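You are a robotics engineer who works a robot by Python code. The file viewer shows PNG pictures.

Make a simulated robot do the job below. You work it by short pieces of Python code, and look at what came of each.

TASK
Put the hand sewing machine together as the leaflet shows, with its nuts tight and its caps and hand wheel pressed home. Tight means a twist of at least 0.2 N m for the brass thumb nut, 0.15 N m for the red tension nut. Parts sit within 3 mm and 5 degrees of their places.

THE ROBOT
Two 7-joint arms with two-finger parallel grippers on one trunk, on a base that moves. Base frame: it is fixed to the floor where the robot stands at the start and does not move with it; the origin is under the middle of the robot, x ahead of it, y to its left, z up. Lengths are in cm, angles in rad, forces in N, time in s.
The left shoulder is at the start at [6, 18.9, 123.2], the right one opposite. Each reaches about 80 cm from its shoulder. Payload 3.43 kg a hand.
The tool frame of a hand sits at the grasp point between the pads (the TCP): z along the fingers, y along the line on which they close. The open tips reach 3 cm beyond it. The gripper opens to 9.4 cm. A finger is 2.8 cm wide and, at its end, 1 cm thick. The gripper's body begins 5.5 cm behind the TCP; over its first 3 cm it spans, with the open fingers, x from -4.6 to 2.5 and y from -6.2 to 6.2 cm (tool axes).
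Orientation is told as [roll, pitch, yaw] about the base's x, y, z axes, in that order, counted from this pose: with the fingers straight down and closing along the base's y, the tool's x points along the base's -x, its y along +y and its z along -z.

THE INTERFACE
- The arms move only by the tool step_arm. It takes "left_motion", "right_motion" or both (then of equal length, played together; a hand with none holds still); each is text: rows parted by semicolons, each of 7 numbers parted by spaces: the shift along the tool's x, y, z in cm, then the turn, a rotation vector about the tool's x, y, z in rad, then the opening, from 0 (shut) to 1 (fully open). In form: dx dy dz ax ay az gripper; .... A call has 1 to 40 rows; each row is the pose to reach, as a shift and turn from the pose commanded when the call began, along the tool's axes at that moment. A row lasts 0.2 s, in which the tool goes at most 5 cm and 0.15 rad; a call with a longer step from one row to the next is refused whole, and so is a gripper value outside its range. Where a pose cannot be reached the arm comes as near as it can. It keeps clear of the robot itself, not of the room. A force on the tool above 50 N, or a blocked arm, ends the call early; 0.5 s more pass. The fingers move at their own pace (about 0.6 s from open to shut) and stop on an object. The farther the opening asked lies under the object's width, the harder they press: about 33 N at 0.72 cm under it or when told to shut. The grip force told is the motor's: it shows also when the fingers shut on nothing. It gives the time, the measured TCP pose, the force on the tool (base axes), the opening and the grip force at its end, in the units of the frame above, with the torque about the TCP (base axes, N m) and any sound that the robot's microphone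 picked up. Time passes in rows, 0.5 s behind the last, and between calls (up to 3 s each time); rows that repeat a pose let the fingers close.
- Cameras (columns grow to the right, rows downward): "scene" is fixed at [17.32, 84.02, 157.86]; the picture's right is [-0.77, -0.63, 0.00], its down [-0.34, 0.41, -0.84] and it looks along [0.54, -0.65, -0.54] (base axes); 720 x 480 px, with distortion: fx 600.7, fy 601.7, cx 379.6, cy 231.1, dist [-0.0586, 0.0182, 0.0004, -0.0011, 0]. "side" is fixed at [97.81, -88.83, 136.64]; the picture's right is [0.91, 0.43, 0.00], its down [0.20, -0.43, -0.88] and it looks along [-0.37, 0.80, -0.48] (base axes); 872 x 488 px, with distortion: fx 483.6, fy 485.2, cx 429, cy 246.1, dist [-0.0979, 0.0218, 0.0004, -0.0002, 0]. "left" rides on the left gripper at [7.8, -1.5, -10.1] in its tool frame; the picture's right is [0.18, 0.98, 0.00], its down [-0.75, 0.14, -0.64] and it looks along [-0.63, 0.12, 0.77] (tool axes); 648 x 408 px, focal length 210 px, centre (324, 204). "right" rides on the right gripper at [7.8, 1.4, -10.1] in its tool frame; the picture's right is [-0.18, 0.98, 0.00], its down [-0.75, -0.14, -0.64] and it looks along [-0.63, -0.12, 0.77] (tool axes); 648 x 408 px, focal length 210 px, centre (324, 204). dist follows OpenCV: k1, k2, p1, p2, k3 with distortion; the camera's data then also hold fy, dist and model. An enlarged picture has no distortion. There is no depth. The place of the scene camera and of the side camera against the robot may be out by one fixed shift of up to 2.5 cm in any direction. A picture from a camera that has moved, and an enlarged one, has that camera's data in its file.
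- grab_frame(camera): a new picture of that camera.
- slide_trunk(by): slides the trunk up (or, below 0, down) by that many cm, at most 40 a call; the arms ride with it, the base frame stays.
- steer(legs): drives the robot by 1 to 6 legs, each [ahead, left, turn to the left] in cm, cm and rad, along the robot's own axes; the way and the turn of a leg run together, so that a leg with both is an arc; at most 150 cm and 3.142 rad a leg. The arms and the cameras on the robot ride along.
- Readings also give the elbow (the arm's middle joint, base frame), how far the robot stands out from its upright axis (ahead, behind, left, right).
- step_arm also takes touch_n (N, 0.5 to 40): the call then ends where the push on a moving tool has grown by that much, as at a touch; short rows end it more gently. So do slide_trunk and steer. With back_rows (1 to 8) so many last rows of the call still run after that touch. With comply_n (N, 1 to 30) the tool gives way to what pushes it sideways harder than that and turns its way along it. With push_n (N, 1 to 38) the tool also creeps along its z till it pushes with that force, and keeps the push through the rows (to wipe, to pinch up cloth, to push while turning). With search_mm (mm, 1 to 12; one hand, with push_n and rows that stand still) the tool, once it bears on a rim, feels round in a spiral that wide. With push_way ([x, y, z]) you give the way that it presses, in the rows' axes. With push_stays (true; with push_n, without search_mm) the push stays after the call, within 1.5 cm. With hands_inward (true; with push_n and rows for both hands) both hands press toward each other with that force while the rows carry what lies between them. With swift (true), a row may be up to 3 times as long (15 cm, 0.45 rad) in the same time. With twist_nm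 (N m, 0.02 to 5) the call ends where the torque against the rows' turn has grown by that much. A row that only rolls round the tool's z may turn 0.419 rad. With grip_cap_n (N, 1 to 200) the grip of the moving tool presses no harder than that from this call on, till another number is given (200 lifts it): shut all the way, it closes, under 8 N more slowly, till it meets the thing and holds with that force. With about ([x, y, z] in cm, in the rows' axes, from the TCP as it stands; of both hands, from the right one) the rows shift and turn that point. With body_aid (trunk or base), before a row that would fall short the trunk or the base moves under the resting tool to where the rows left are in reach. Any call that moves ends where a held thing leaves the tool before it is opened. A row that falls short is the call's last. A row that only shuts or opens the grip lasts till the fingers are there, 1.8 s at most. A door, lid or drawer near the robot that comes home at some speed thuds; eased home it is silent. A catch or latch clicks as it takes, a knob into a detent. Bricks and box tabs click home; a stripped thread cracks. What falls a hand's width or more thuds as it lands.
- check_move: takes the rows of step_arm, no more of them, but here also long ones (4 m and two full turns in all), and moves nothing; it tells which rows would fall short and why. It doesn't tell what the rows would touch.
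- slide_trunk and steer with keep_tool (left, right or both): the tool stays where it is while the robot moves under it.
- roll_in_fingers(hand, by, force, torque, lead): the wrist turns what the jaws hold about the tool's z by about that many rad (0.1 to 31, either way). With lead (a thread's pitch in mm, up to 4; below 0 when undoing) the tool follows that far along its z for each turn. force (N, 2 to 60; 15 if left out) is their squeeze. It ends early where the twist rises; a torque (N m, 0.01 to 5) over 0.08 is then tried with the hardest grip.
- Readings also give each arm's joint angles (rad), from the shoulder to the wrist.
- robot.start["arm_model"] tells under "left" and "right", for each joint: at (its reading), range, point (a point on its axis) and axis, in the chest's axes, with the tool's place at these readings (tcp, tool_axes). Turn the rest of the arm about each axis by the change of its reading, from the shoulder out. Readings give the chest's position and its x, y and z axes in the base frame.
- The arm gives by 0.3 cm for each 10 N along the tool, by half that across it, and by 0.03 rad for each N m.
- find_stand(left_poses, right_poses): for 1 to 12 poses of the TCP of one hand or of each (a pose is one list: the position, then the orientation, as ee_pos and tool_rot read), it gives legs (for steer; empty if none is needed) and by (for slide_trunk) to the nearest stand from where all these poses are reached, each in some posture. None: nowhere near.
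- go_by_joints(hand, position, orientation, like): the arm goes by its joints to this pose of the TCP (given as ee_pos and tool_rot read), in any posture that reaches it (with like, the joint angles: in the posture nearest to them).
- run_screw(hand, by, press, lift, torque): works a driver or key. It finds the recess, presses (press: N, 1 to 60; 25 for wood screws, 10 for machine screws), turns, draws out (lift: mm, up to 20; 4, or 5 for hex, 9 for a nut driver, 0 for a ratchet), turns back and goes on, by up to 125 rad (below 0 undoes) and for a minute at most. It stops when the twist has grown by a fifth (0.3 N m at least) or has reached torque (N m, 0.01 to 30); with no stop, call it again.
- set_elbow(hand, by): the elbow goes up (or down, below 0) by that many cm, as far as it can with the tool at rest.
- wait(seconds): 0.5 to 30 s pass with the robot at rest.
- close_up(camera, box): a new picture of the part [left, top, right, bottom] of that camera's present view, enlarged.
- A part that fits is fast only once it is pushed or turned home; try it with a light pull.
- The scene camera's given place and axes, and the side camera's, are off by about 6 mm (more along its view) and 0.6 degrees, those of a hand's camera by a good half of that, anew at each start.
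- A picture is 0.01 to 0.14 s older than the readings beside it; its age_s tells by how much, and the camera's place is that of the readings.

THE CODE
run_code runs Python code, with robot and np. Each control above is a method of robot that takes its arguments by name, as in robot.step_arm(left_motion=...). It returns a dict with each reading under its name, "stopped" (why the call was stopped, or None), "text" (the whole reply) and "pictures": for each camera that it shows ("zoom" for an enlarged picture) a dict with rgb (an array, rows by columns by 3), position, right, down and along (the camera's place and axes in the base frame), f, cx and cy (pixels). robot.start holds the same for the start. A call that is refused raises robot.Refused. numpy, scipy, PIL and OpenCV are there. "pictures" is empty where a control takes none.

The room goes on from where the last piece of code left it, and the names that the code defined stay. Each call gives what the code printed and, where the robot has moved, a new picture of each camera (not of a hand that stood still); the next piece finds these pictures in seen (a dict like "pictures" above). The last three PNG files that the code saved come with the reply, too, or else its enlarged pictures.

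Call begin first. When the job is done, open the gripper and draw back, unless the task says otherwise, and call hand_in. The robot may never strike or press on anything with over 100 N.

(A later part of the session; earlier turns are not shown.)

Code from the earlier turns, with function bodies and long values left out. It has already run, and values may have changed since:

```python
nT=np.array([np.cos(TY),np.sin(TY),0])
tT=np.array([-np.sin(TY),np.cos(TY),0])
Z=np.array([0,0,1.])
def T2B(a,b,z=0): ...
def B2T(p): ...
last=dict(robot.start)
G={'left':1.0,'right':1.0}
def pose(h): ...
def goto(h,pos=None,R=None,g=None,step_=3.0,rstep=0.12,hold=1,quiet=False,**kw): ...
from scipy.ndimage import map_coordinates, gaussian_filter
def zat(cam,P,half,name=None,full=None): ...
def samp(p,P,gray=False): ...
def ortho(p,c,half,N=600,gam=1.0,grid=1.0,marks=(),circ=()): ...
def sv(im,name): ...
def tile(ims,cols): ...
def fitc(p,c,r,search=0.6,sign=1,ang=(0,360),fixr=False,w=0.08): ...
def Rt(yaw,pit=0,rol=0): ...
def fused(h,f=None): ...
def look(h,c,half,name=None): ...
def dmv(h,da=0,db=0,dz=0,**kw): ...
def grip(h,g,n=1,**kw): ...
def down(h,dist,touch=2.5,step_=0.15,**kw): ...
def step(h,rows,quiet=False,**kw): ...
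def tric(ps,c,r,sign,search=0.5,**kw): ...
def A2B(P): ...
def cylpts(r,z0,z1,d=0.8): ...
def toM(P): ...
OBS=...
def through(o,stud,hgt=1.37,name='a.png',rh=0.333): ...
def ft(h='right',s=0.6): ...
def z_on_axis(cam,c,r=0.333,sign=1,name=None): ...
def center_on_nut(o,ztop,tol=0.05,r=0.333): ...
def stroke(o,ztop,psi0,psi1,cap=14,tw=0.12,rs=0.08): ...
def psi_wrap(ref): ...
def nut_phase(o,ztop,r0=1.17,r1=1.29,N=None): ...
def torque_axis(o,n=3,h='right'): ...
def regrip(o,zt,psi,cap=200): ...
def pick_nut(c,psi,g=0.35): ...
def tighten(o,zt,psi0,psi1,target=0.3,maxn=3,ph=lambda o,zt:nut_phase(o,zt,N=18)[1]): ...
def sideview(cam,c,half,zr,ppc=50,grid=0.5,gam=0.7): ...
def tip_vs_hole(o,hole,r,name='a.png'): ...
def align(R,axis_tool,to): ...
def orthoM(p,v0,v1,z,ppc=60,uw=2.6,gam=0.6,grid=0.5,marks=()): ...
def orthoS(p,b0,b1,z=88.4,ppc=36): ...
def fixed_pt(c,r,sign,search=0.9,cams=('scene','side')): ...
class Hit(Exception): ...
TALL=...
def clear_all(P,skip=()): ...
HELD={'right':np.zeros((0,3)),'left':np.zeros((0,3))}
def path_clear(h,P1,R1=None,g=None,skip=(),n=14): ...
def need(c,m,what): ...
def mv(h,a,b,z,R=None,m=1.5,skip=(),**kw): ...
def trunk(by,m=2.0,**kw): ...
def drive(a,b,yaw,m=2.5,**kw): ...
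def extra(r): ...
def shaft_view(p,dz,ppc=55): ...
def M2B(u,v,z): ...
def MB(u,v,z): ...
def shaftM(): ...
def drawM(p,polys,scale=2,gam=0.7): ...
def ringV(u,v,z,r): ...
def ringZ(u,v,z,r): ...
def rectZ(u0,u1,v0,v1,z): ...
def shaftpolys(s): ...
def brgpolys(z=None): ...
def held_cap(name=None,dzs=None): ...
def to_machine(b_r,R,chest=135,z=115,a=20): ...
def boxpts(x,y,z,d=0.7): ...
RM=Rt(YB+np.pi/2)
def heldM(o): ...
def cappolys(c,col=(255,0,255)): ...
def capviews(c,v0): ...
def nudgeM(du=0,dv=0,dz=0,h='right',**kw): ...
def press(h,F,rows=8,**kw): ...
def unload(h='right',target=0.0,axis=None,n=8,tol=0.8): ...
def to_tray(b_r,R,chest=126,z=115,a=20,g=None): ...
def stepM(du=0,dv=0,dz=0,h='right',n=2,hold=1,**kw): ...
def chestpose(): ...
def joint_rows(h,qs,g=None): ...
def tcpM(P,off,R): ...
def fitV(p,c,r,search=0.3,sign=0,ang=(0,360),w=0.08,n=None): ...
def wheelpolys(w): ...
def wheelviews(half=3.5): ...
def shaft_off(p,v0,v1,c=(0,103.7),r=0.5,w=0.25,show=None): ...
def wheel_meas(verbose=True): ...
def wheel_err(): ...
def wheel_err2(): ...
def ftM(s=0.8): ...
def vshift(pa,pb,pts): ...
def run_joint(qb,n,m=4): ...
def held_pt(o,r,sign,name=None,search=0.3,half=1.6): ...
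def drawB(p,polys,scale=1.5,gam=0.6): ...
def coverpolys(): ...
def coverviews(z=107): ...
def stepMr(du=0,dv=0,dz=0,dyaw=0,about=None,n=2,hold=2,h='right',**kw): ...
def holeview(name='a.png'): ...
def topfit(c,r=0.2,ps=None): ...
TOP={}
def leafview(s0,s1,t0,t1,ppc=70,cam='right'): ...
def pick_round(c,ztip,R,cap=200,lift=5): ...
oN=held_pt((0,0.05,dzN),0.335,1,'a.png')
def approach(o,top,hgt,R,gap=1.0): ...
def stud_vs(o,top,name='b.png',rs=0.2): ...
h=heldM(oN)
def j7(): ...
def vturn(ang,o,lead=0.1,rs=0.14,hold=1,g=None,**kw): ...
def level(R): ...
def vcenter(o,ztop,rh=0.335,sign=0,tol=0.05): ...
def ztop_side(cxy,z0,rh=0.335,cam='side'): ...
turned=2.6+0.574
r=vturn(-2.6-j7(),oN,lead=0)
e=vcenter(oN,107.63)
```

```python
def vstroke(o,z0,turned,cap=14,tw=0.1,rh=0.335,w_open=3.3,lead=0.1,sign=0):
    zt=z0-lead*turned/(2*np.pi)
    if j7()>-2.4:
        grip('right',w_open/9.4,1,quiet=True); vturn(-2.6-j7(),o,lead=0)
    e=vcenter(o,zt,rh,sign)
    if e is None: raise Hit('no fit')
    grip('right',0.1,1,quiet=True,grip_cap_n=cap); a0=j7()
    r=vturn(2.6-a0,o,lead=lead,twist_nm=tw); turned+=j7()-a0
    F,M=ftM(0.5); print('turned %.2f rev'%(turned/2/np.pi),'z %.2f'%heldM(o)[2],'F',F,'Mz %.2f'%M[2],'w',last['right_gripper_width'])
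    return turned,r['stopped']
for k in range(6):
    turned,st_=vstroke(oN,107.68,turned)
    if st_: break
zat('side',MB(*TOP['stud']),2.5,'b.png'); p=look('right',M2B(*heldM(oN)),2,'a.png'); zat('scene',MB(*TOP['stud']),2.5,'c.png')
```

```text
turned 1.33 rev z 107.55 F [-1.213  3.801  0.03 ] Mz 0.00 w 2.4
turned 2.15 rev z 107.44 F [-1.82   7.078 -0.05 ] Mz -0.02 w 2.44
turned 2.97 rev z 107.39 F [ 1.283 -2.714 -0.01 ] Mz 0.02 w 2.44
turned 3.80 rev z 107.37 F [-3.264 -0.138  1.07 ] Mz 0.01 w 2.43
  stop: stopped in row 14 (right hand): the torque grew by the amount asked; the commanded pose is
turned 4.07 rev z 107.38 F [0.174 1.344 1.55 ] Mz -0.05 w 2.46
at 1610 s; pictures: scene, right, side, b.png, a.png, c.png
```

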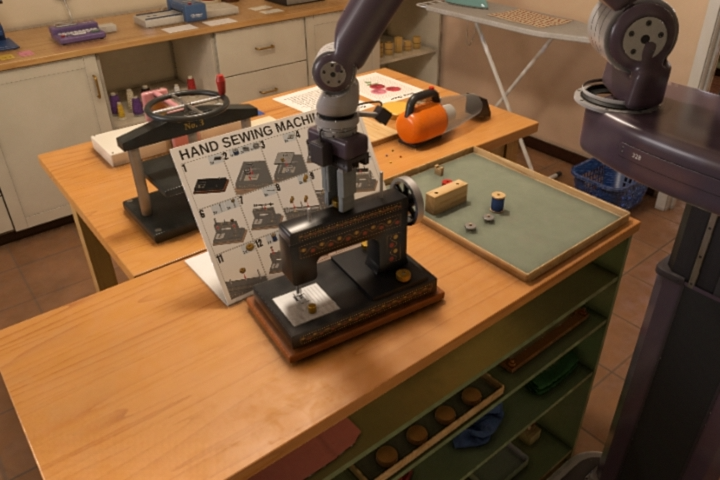

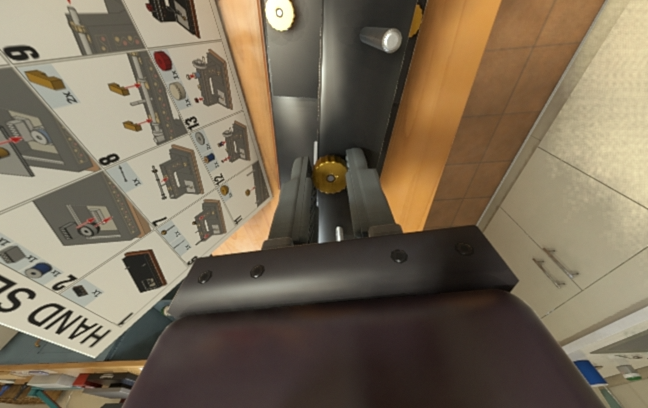

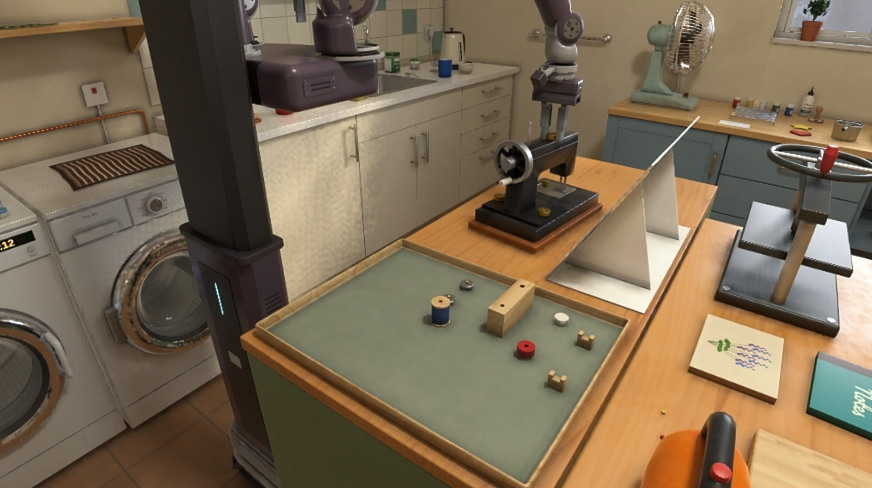

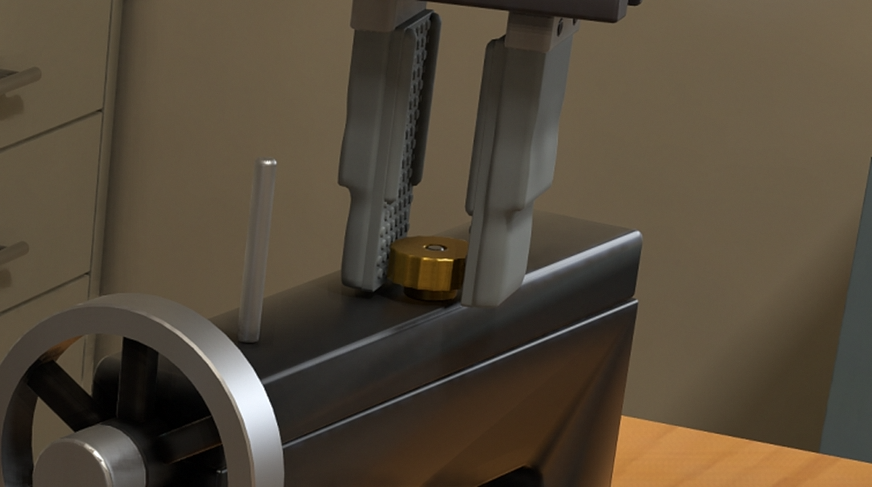

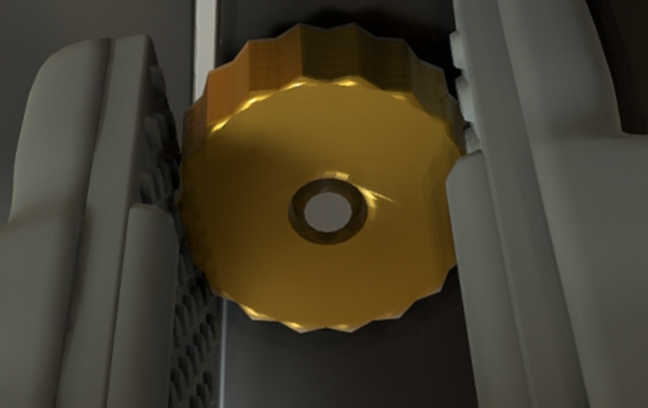

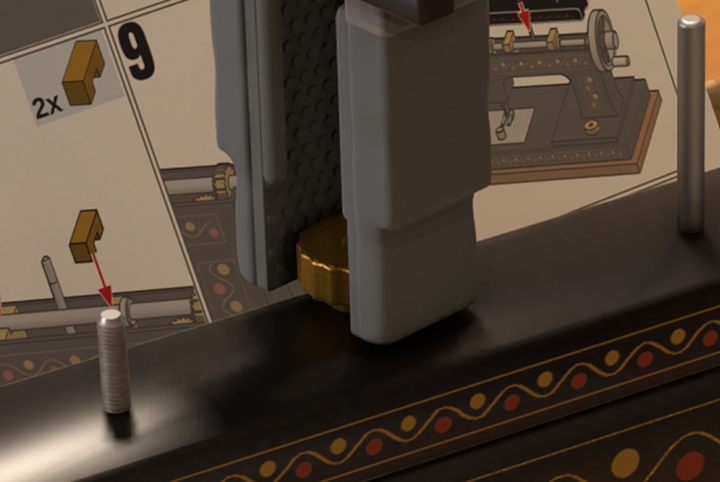

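```python
def vphase(o,ztop,r0=1.17,r1=1.29,N=18,rh=0.335):
    pf,R,_=fused('right'); t=B2T(pf+R@o); p=look('right',(t[0],t[1],ztop),1.7); f=fitc(p,(t[0],t[1],ztop),rh,0.3,0)
    ps=np.arctan2(R[:,0]@tT,R[:,0]@nT)
    th=np.radians(np.r_[-50:50:0.5,130:230:0.5])+ps; U=np.cos(th)[:,None]*nT+np.sin(th)[:,None]*tT
    I=samp(p,T2B(f[0],f[1],ztop)+U[:,None,:]*np.linspace(r0,r1,7)[None,:,None],True).mean(1)
    I=np.r_[I[:200]-gaussian_filter(I[:200],20),I[200:]-gaussian_filter(I[200:],20)]
    a=(I[200:]*np.exp(-1j*N*th[200:])).mean()
    return float(np.degrees(-np.angle(a)/N)),abs(a)
def vtighten(o,zt,target,maxsteps=22,dstep=8,N=18,ph=None,tw=0.4):
    ph=ph or (lambda:vphase(o,zt,N=N)); per=360/N
    p0=ph()[0]; hist=[]
    for k in range(maxsteps):
        if j7()>2.6: return 'range'
        a0=j7(); r=vturn(np.radians(dstep),o,rs=0.07,hold=1,twist_nm=tw); p1,amp=ph(); dp=-((p1-p0+per*0.7)%per-per*0.7); p0=p1
        T=r['right_moment'][2]; hist.append(T)
        print('j7 %.2f hand %.1f nut %.1f (amp %.0f) Mz %.2f'%(j7(),np.degrees(j7()-a0),dp,amp,T),'F',r['right_ft_force'],'w',r['right_gripper_width'])
        if abs(T)>=target or r['stopped']: return 'done'
    return 'steps'
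grip('right',3.3/9.4,1,quiet=True); vturn(-1.8-j7(),oN,lead=0)
print(vcenter(oN,107.27)); grip('right',0,2,quiet=True,grip_cap_n=200); print(ftM())
print(vtighten(oN,107.27,0.30))
print(torque_axis(oN))
```

```text
[-0.032 -0.017  0.018]
(array([0.8  , 0.825, 1.11 ]), array([0.041, 0.003, 0.   ]))
j7 -1.64 hand 7.9 nut 7.9 (amp 4) Mz 0.03 F [-0.3, 1.1, 0.1] w 2.48
j7 -1.50 hand 7.8 nut 7.8 (amp 5) Mz 0.15 F [0.4, -0.4, 0.9] w 2.48
j7 -1.36 hand 8.1 nut 8.2 (amp 6) Mz 0.13 F [0.4, 1.1, 0.4] w 2.48
j7 -1.23 hand 7.8 nut 8.1 (amp 6) Mz 0.19 F [1.1, -0.1, -0.1] w 2.48
j7 -1.09 hand 7.9 nut 8.2 (amp 8) Mz 0.13 F [0.1, -0.2, -2.4] w 2.48
j7 -0.95 hand 7.9 nut 8.1 (amp 8) Mz 0.21 F [-0.3, -0.2, -2.3] w 2.48
j7 -0.80 hand 8.4 nut 7.7 (amp 10) Mz 0.21 F [-1.3, -0.8, 0.2] w 2.48
j7 -0.67 hand 7.7 nut 1.5 (amp 11) Mz 0.14 F [-3.7, 1.1, -0.3] w 2.46
j7 -0.52 hand 8.7 nut 0.0 (amp 12) Mz -0.03 F [-4.1, 2.4, 0.1] w 2.43
j7 -0.39 hand 7.2 nut 2.8 (amp 12) Mz 0.24 F [-3.3, 0.3, 0.1] w 2.38
j7 -0.25 hand 7.9 nut 6.9 (amp 11) Mz 0.24 F [-4.1, 0.7, 0.3] w 2.38
j7 -0.11 hand 8.3 nut 6.9 (amp 10) Mz 0.28 F [-2.0, 1.7, -0.1] w 2.38
j7 0.03 hand 8.1 nut 7.6 (amp 7) Mz 0.30 F [-2.4, 2.6, 0.7] w 2.38
done
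(np.float64(0.1049241128517615), array([-2.69,  1.77,  0.04]))
at 1626 s; pictures: scene, right, side, 2969_zoom.png, 2973_zoom.png, 2977_zoom.png
```

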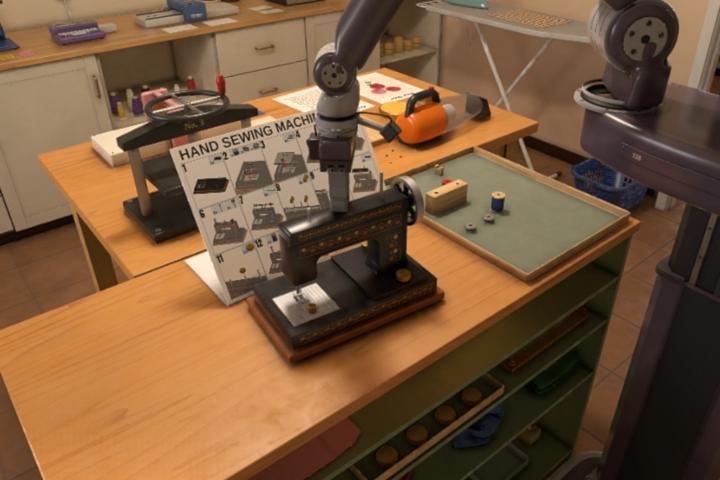

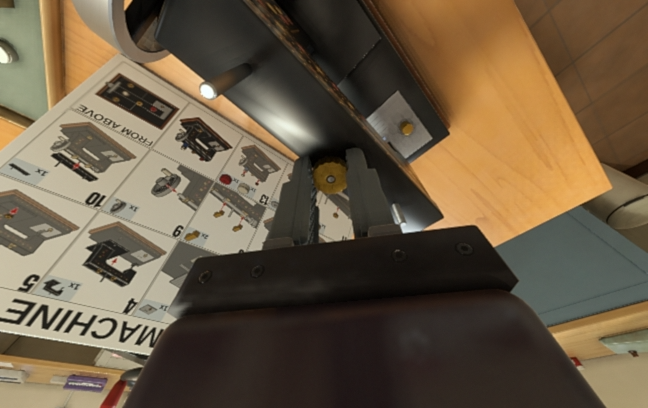

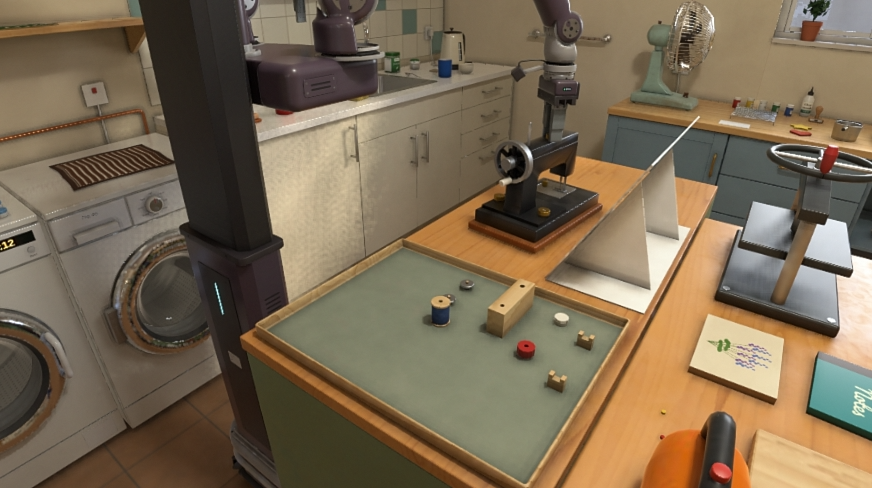

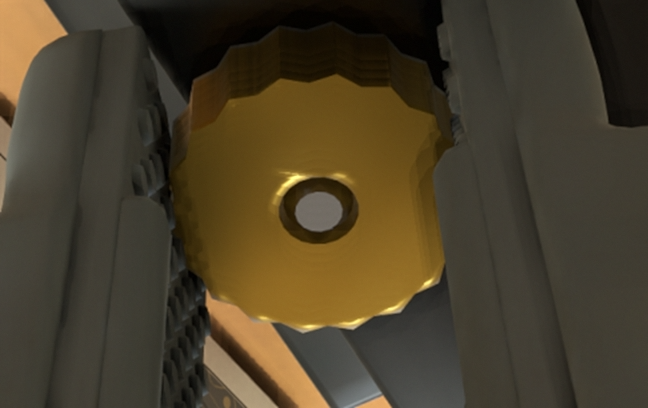

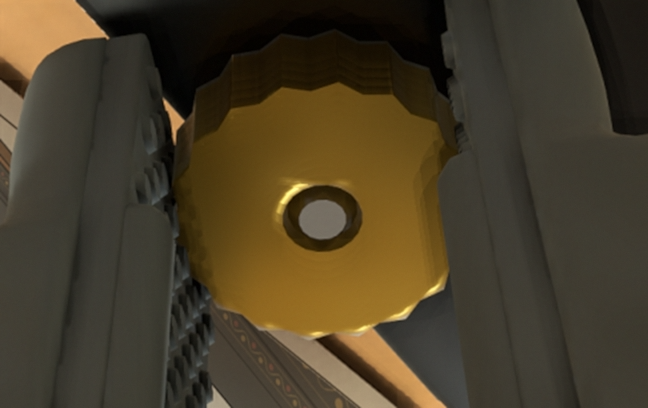

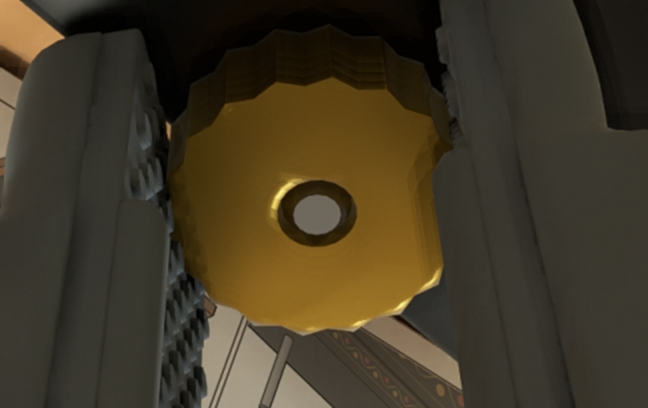

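```python
grip('right',3.4/9.4,2,quiet=True); HELD['right']=np.zeros((0,3))
dmv('right',dz=8,step_=1.5,touch_n=4)
OBS['nutC']=((-0.1,7.1,105.8),(2.5,9.7,107.35))
zat('scene',MB(0,8,106),9,'c.png')
to_tray(-42,Rt(0.0),chest=123,z=117.5,g=3.6/9.4)
mv('right',23,-6.5,96,Rt(0.0),hold=2,m=0.8)
D=[np.array([22.77,-3.63,87.5]),np.array([22.85,-9.5,87.5])]
ims=[]
for c in D:
    p1=look('right',c,2.0); p2=zat('side',T2B(*c),1.5); p3=zat('scene',T2B(*c),1.5)
    ims+=[p1['rgb'],p2['rgb'][40:448,112:760],p3['rgb'][37:445,36:684]]
    for z in (87.2,87.35,87.5): print(z,fitc(p1,(c[0],c[1],z),1.25,0.5,-1,w=0.2))
sv(tile(ims,3),'a.png'); print(last['right_joint angles'])
```

```text
robot at [-26.098 -41.753] 1.366 None
chest 123.04 None
87.2 [22.851 -3.643  1.249  0.     0.997]
87.35 [22.788 -3.658  1.239  0.     0.996]
87.5 [22.725 -3.672  1.229  0.     0.996]
87.2 [22.86  -9.756  1.252  0.     0.981]
87.35 [22.798 -9.721  1.242  0.     0.982]
87.5 [22.735 -9.687  1.232  0.     0.984]
[0.787, 0.644, 0.569, 1.4, -0.009, 0.531, 0.784]
at 1639 s; pictures: scene, right, left, side, c.png, a.png
```

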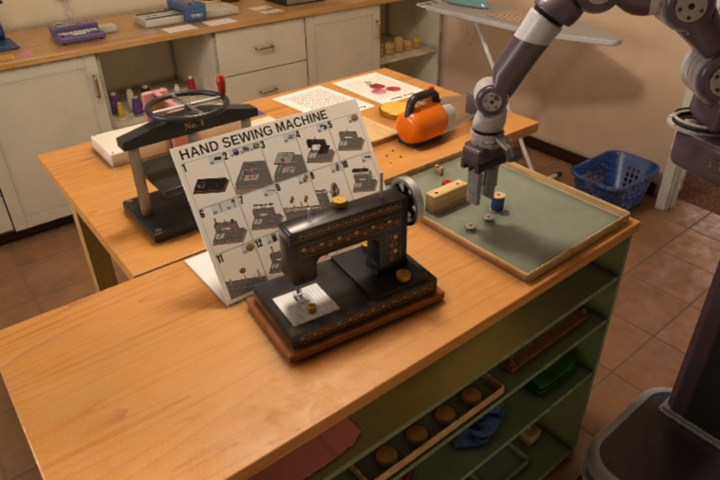

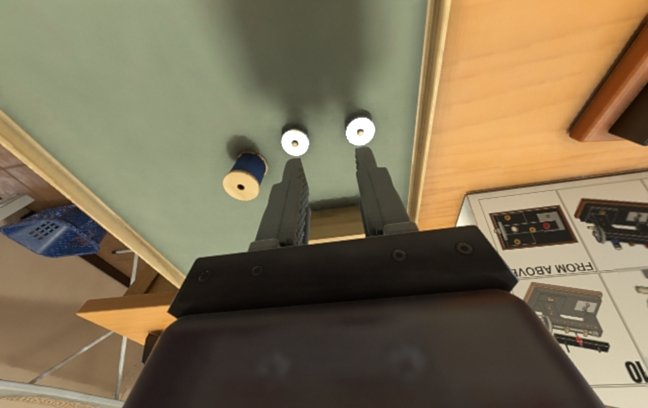

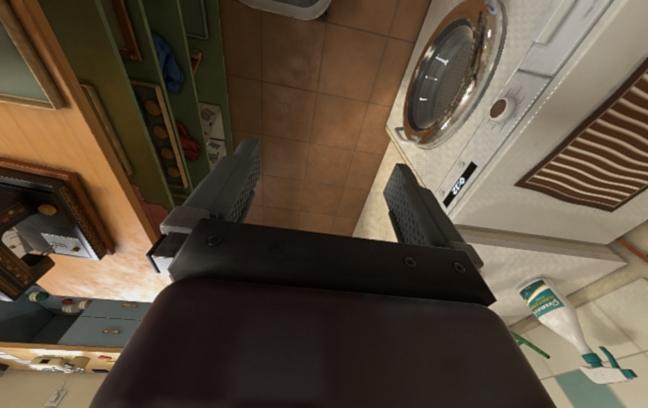

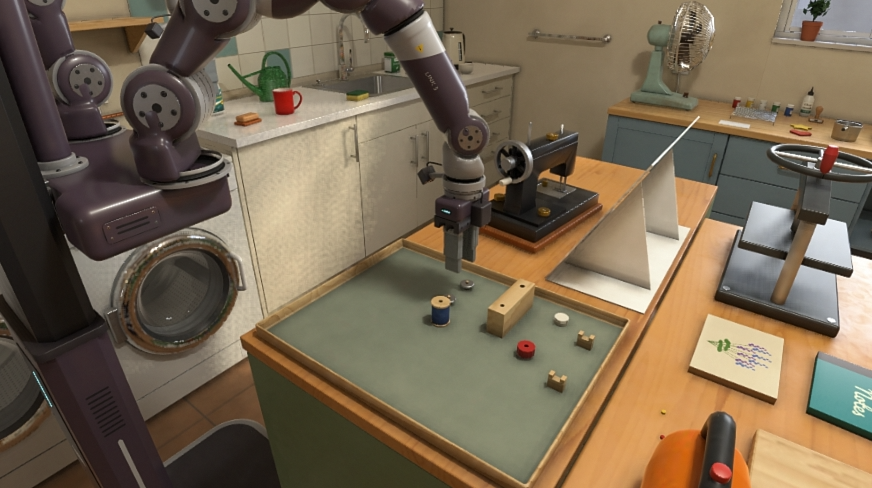

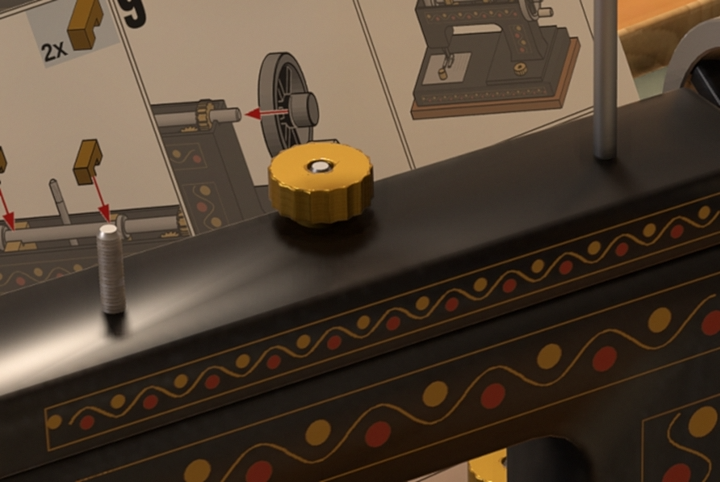

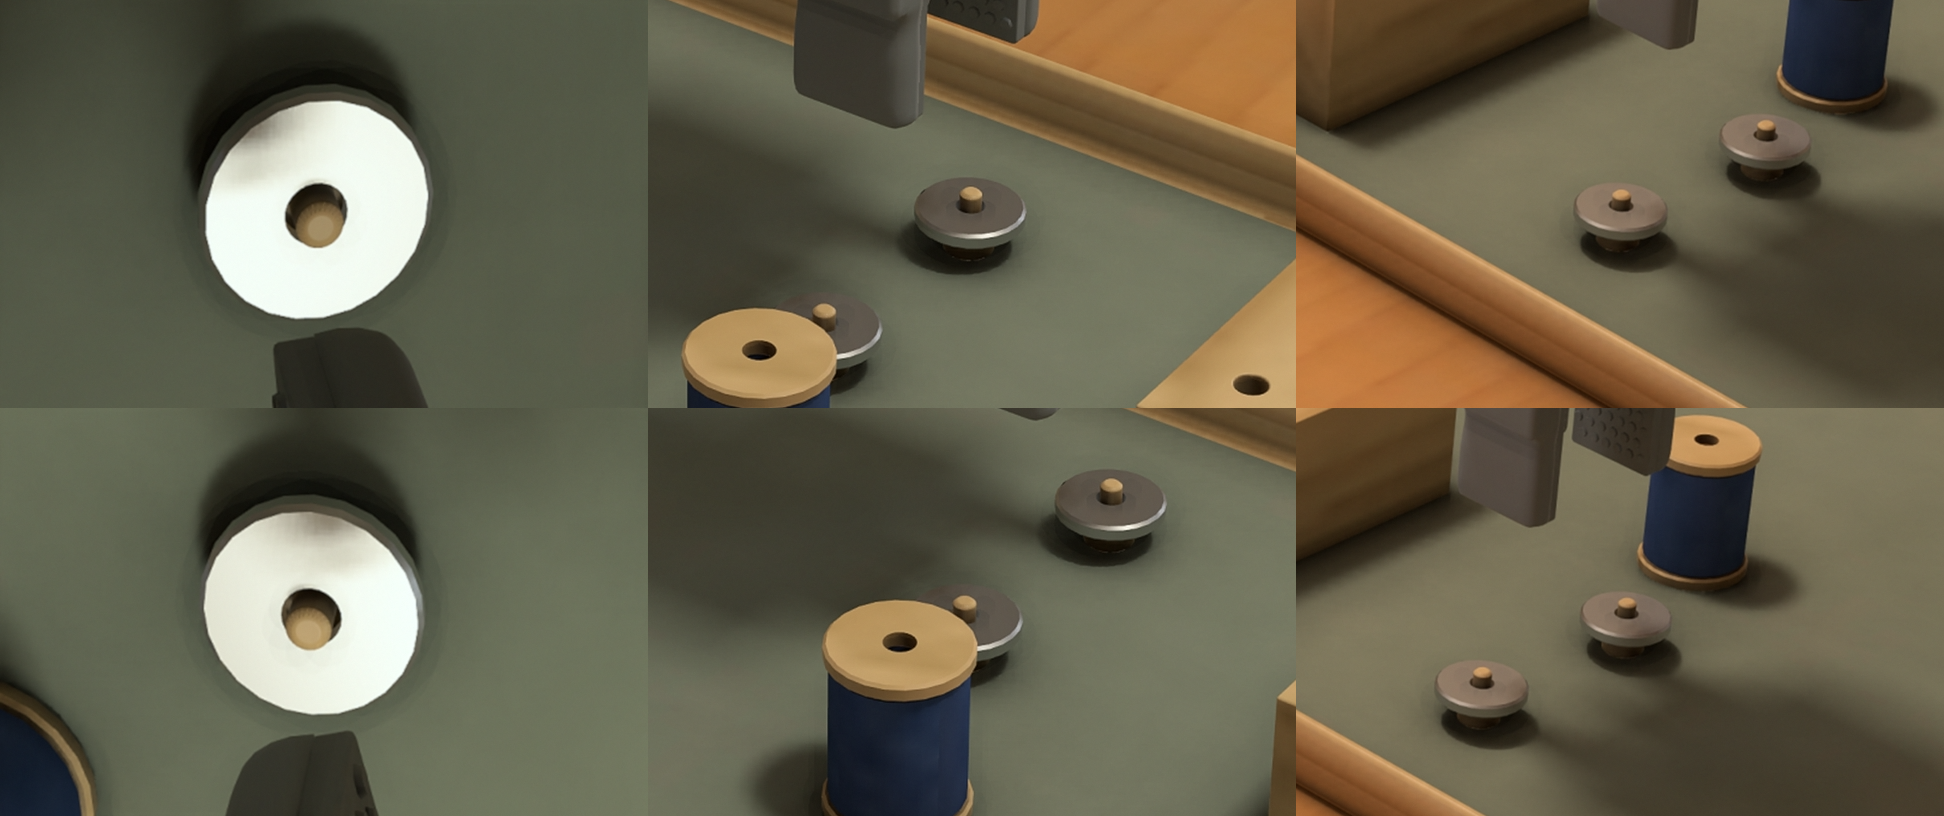

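```python
DD=[]
for c in D:
    ps_=[look('right',c,2.0),zat('side',T2B(*c),1.5),zat('scene',T2B(*c),1.5)]
    if c[1]<-9: ps_=[ps_[0],ps_[2]]
    f=fitc(ps_[0],(c[0],c[1],87.35),1.24,0.5,-1,w=0.2)
    DD.append(tric(ps_,(f[0],f[1],87.35),0.35,1,search=0.3))
TALL['wallL']=((5,-0.9,86),(50,0.3,88.4))
c=np.array([22.79,-3.66,87.35]); c[2]=DD[0][2]
mv('right',c[0],c[1],94,Rt(np.pi/2),hold=2,m=0.8)
p=look('right',c,2.0); f=fitc(p,c,1.24,0.4,0,w=0.15); print(f); print(tric([p,ps_[0] if False else zat('scene',T2B(*c),1.5),zat('side',T2B(*c),1.5)],c,0.35,1,search=0.3))
sv(ortho(p,c,2,500,0.8,0.5,circ=[f[:3]]),'a.png')
```

```text
[22.767 -3.674 87.443] res [0.016 0.025 0.024] r [np.float64(0.348), np.float64(0.337), np.float64(0.34)] score [np.float64(0.99), np.float64(0.76), np.float64(0.91)]
[22.751 -9.701 87.457] res [0.006 0.006] r [np.float64(0.349), np.float64(0.34)] score [np.float64(0.96), np.float64(0.9)]
[22.755 -3.769  1.321  0.017  0.564]
[22.774 -3.69  87.434] res [0.019 0.017 0.03 ] r [np.float64(0.336), np.float64(0.333), np.float64(0.31)] score [np.float64(0.55), np.float64(0.7), np.float64(0.59)]
[22.774 -3.69  87.434]
at 1642 s; pictures: scene, right, side, a.png
```

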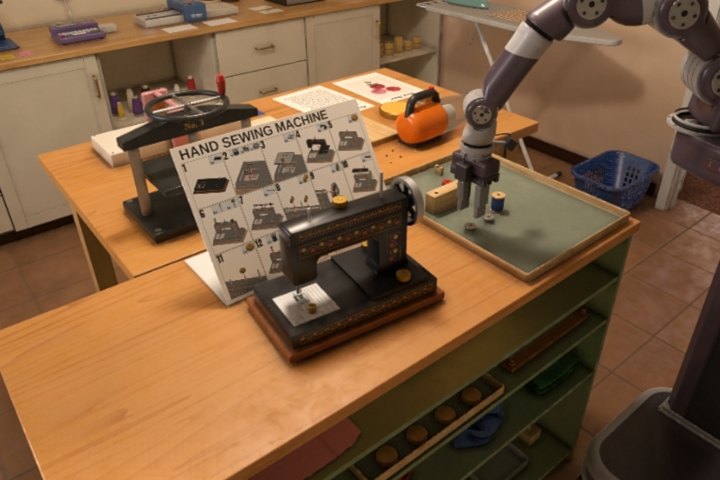

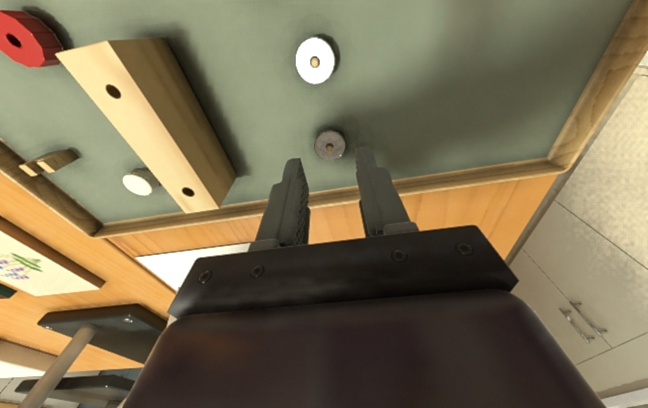

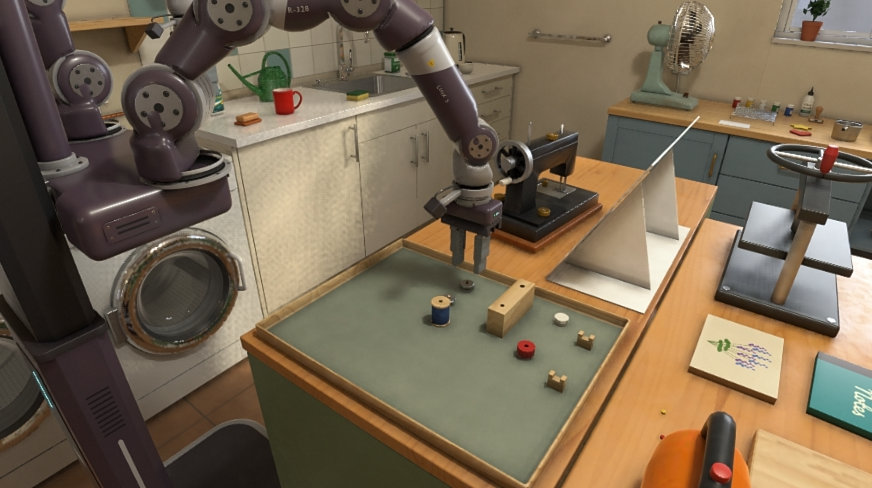

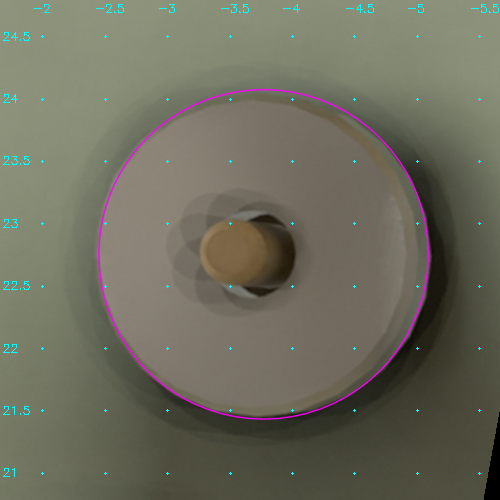

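```python
dzD=pick_round((22.77,-3.68,87.44),86.72,Rt(np.pi/2),cap=20)
oD=held_pt((0,0.05,dzD),0.345,0,'a.png',half=1.8)
oD2=held_pt((oD[0],oD[1],dzD),1.24,0,None,half=1.8,search=0.12)
c=pose('right')[0]-2.3*Z
zat('side',c,2,'b.png'); zat('scene',c,2,'c.png')
```

```text
servo [22.847 -3.709 91.127] err [ 0.027 -0.029  0.087]
at [22.873 -3.714 89.723] F [-0.2, 0.2, -0.4] free
right pos [72.48, -18.41, 89.78] rpy [-0.005, -0.001, 1.37] F [1.1, 1.2, 1.6] M [0.02, 0.01, 0.0] w 2.54 gf 9.5 stop: None
right pos [72.5, -18.4, 89.78] rpy [-0.005, 0.001, 1.37] F [-0.9, -1.7, 0.6] M [0.02, 0.02, 0.0] w 2.51 gf 18.6 stop: None
right pos [72.34, -18.4, 94.74] rpy [-0.005, 0.001, 1.37] F [0.2, -0.1, 0.3] M [0.01, 0.02, 0.01] w 2.51 gf 18.7 stop: None
held [-0.05   0.067  2.323] [0.353 0.    0.49 ]
held [-0.063  0.07   2.323] [1.249 0.007 0.54 ]
at 1650 s; pictures: scene, right, side, a.png, b.png, c.png
```

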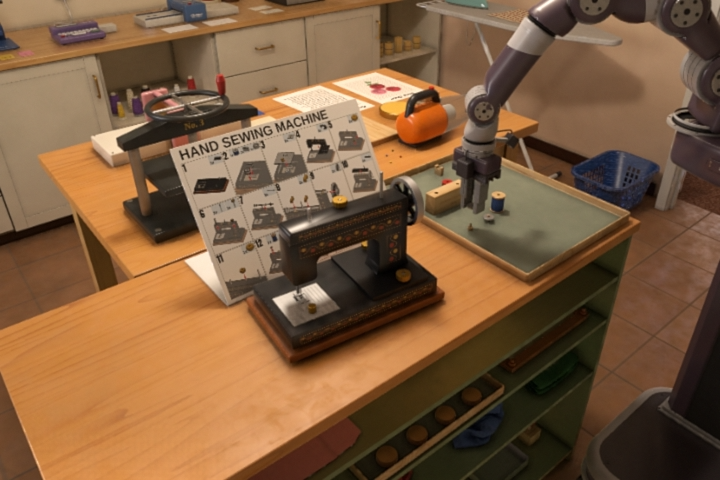

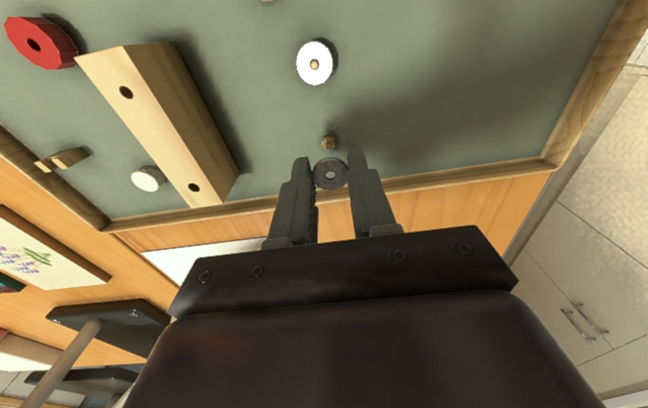

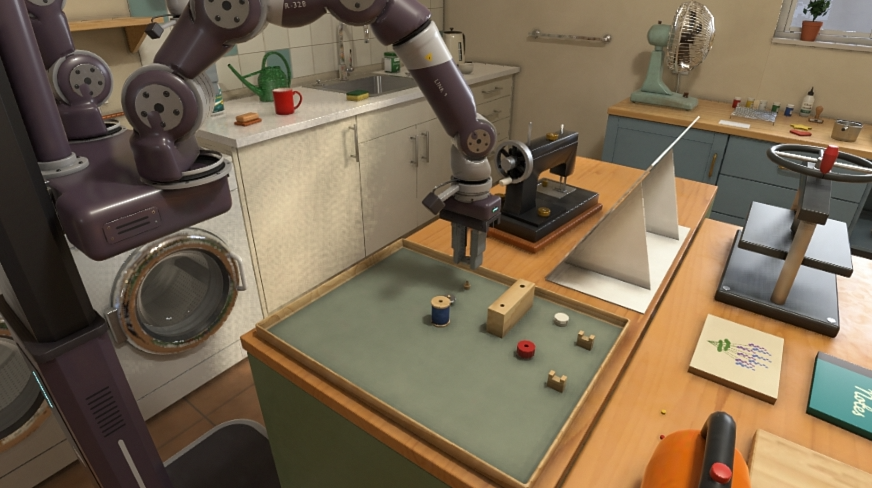

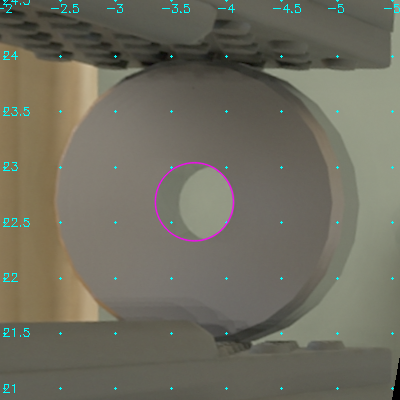

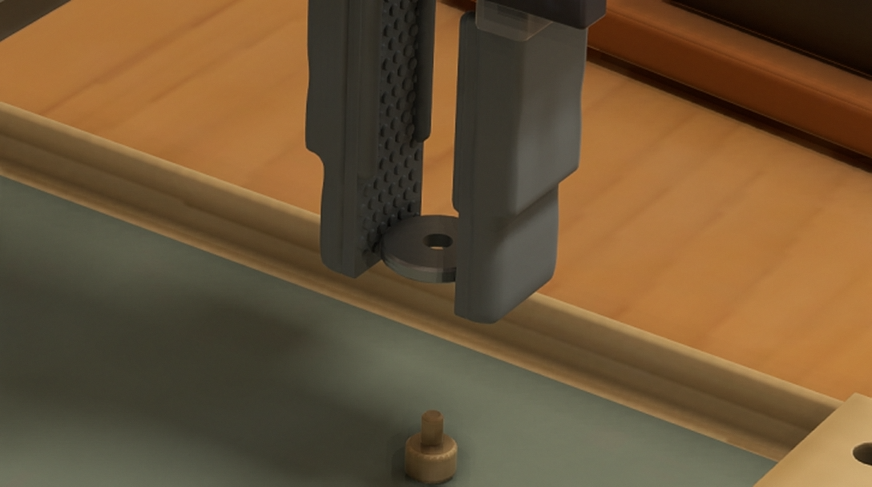

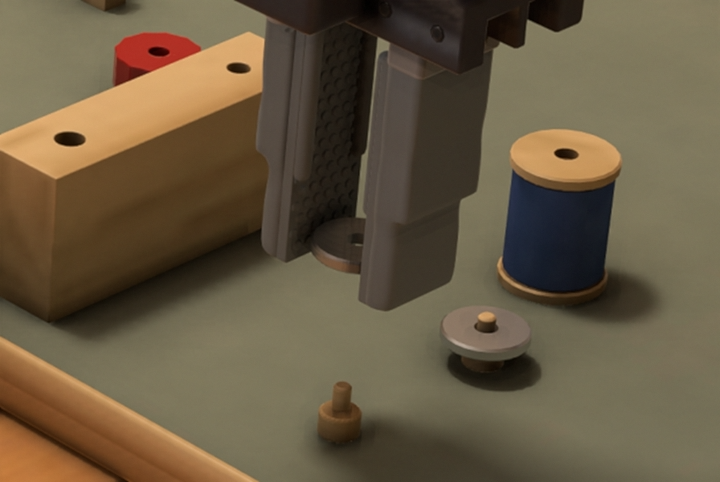

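```python
oD=np.array([-0.055,0.068,dzD]); HELD['right']=cylpts(1.3,dzD,dzD+0.41,0.4)
to_machine(0,RM,chest=136,z=118)
def thru(o,top,name='a.png',rh=0.35,rs=0.2):
    h=heldM(o); p=look('right',M2B(*h),1.3); pf,R=p['pose']; h=toM(pf+R@o); c=M2B(h[0],h[1],top[2])
    im=drawM(p,[(ringZ(*h,rh),(255,0,255)),(ringZ(h[0],h[1],top[2],rs),(0,255,0)),(ringZ(h[0],h[1],top[2]-0.1,0.3),(0,255,255))],2.5)
    H_,W_=im.shape[:2]; sv(im[H_//2-350:H_//2+350,W_//2-350:W_//2+350],name); print('held',h,ftM(0.5)[0])
def put_disc_approach(o):
    approach(o,TOP['tstud'],0.4,RM,gap=2.6)
    d,sc=stud_vs(o,TOP['tstud'])
    if sc<0.45 or np.linalg.norm(d)>0.25: d=np.zeros(2)
    r=stepM(d[0],d[1],TOP['tstud'][2]+0.4+0.2-heldM(o)[2],n=14,hold=2,touch_n=3)
    thru(o,TOP['tstud'])
put_disc_approach(oD)
```

```text
chest 136.04 None
robot at [-26.104   0.112] 1.367 None
servo [ 20.775  39.14  113.418] err [-0.094  0.115 -0.007]
stud [ -0.053  14.649 108.101] [0.196 0.018 0.483] held [ -0.157  14.965 111.094] diff [ 0.105 -0.317]
held [ -0.021  15.079 108.625] [ 0.206 -0.142 -0.11 ]
at 1665 s; pictures: scene, right, left, side, b.png, a.png
```

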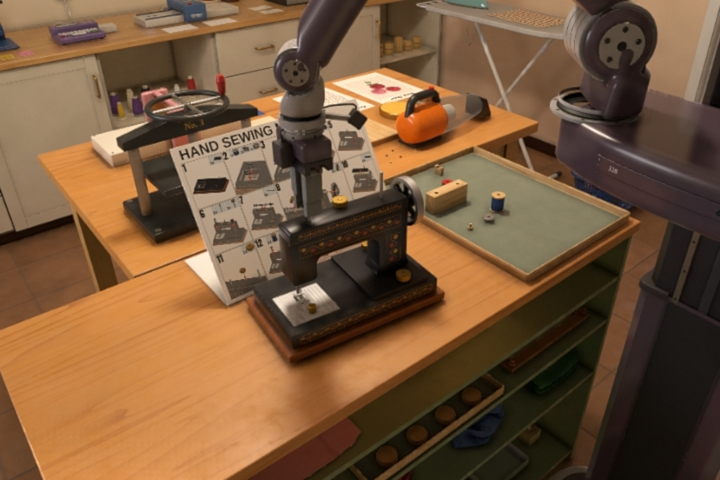

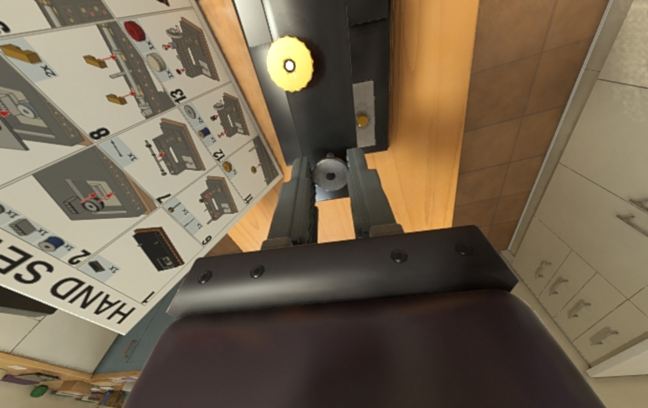

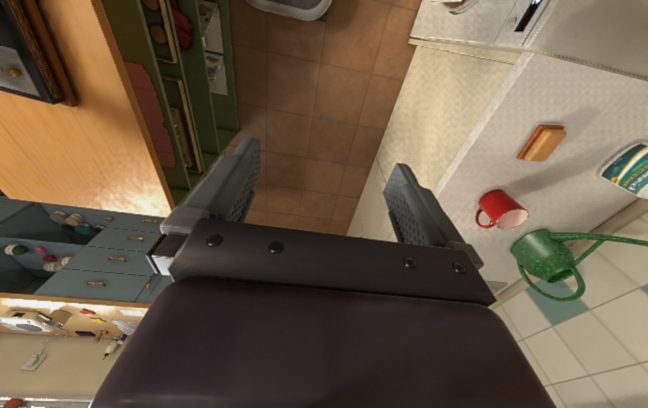

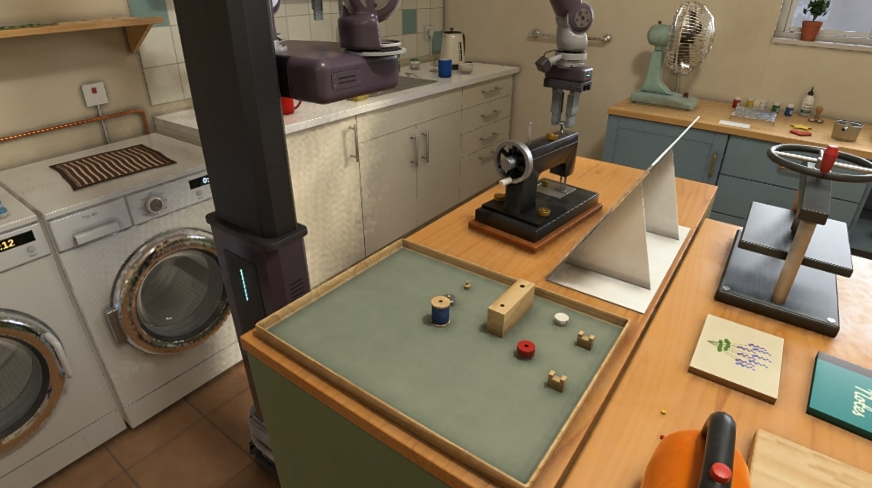

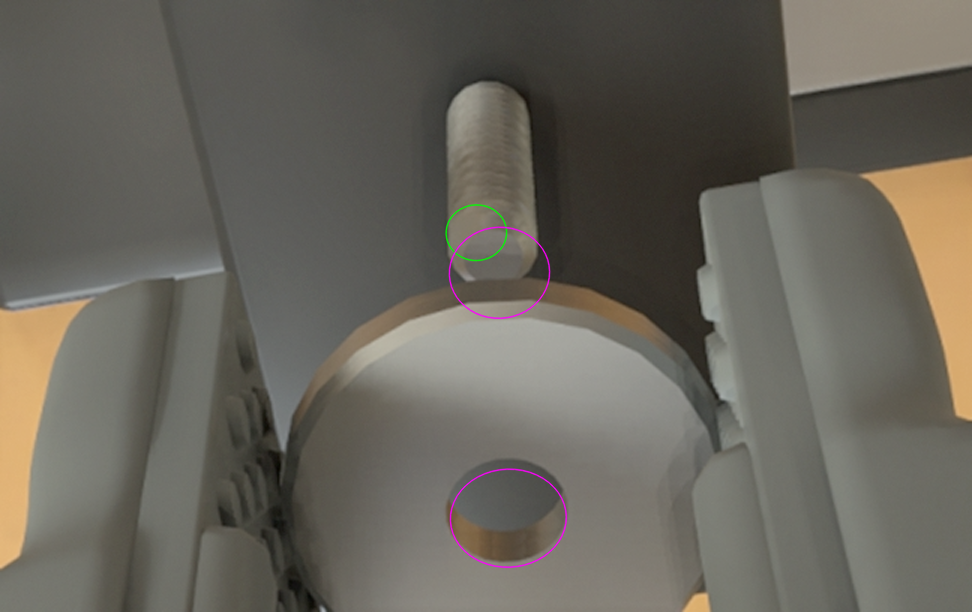

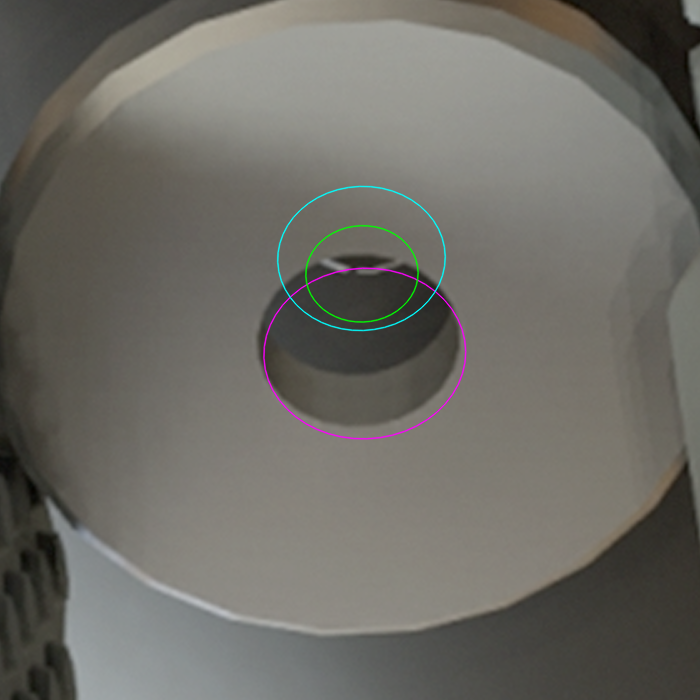

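```python
def thru(o,top,name='a.png',rh=0.35,rs=0.2):
    h=heldM(o); p=look('right',M2B(*h),1.3); pf,R=p['pose']; h=toM(pf+R@o)
    f=fitc(p,M2B(*h),rh,0.12,0); h=toM(T2B(f[0],f[1],h[2]))
    im=drawM(p,[(ringZ(*h,rh),(255,0,255)),(ringZ(h[0],h[1],top[2],rs),(0,255,0)),(ringZ(h[0],h[1],top[2]-0.1,0.3),(0,255,255))],2.5)
    H_,W_=im.shape[:2]; sv(im[H_//2-350:H_//2+350,W_//2-350:W_//2+350],name); print('held',h,ftM(0.5)[0])
stepM(0,-0.18,0,n=2,hold=2,touch_n=3)
thru(oD,TOP['tstud'])
```

```text
held [ -0.034  14.699 108.715] [0.101 0.297 0.   ]
at 1667 s; pictures: scene, side, a.png
```

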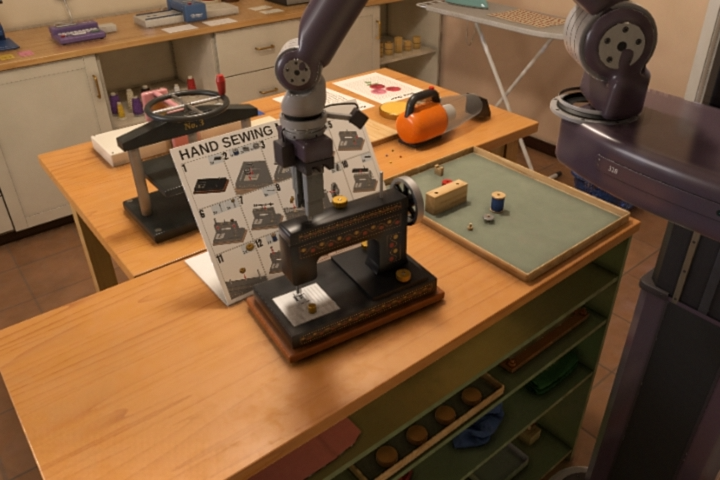

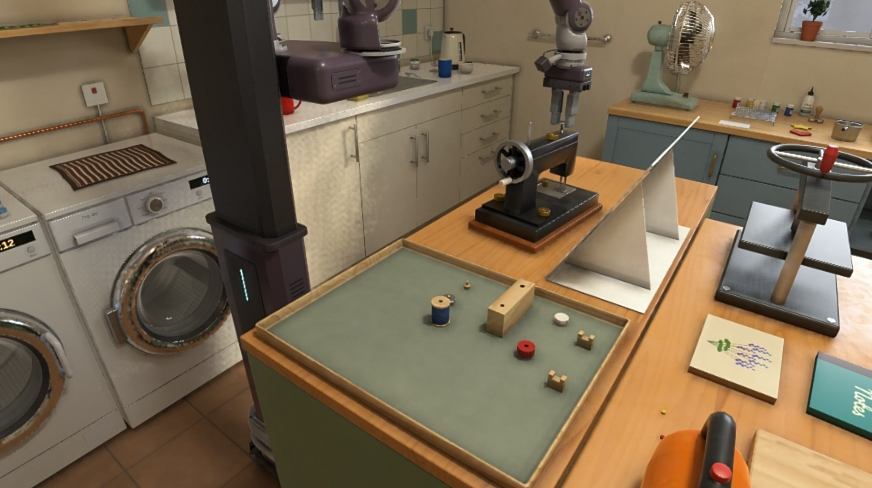

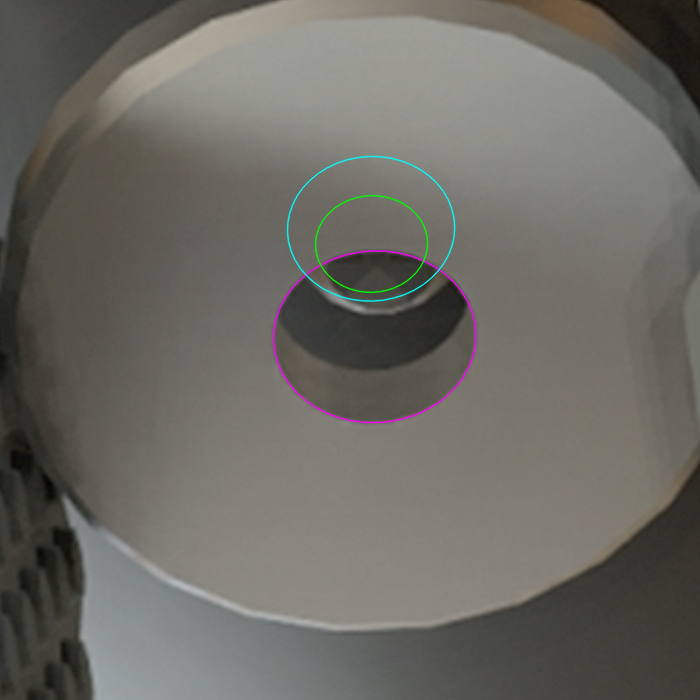

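```python
r=stepM(-0.02,0.03,-0.9,n=15,hold=0,touch_n=2.5); print(heldM(oD),r['right_ft_force'])
if not r['stopped']:
    r=down('right',1.5,touch=3,step_=0.06)
h=heldM(oD); print(h,ftM())
p=look('right',M2B(*h),1.8,'a.png'); zat('side',MB(*h),2,'b.png'); zat('scene',MB(*h),2,'c.png')
```

```text
stop: stopped in row 15 (right hand): the force on the tool changed by as much as was asked; the
[ -0.113  14.88  107.83 ] [0.1, 1.3, -0.5]
[ -0.113  14.88  107.83 ] (array([-0.158,  0.601, -0.57 ]), array([0.06 , 0.009, 0.   ]))
at 1671 s; pictures: scene, right, side, a.png, b.png, c.png
```

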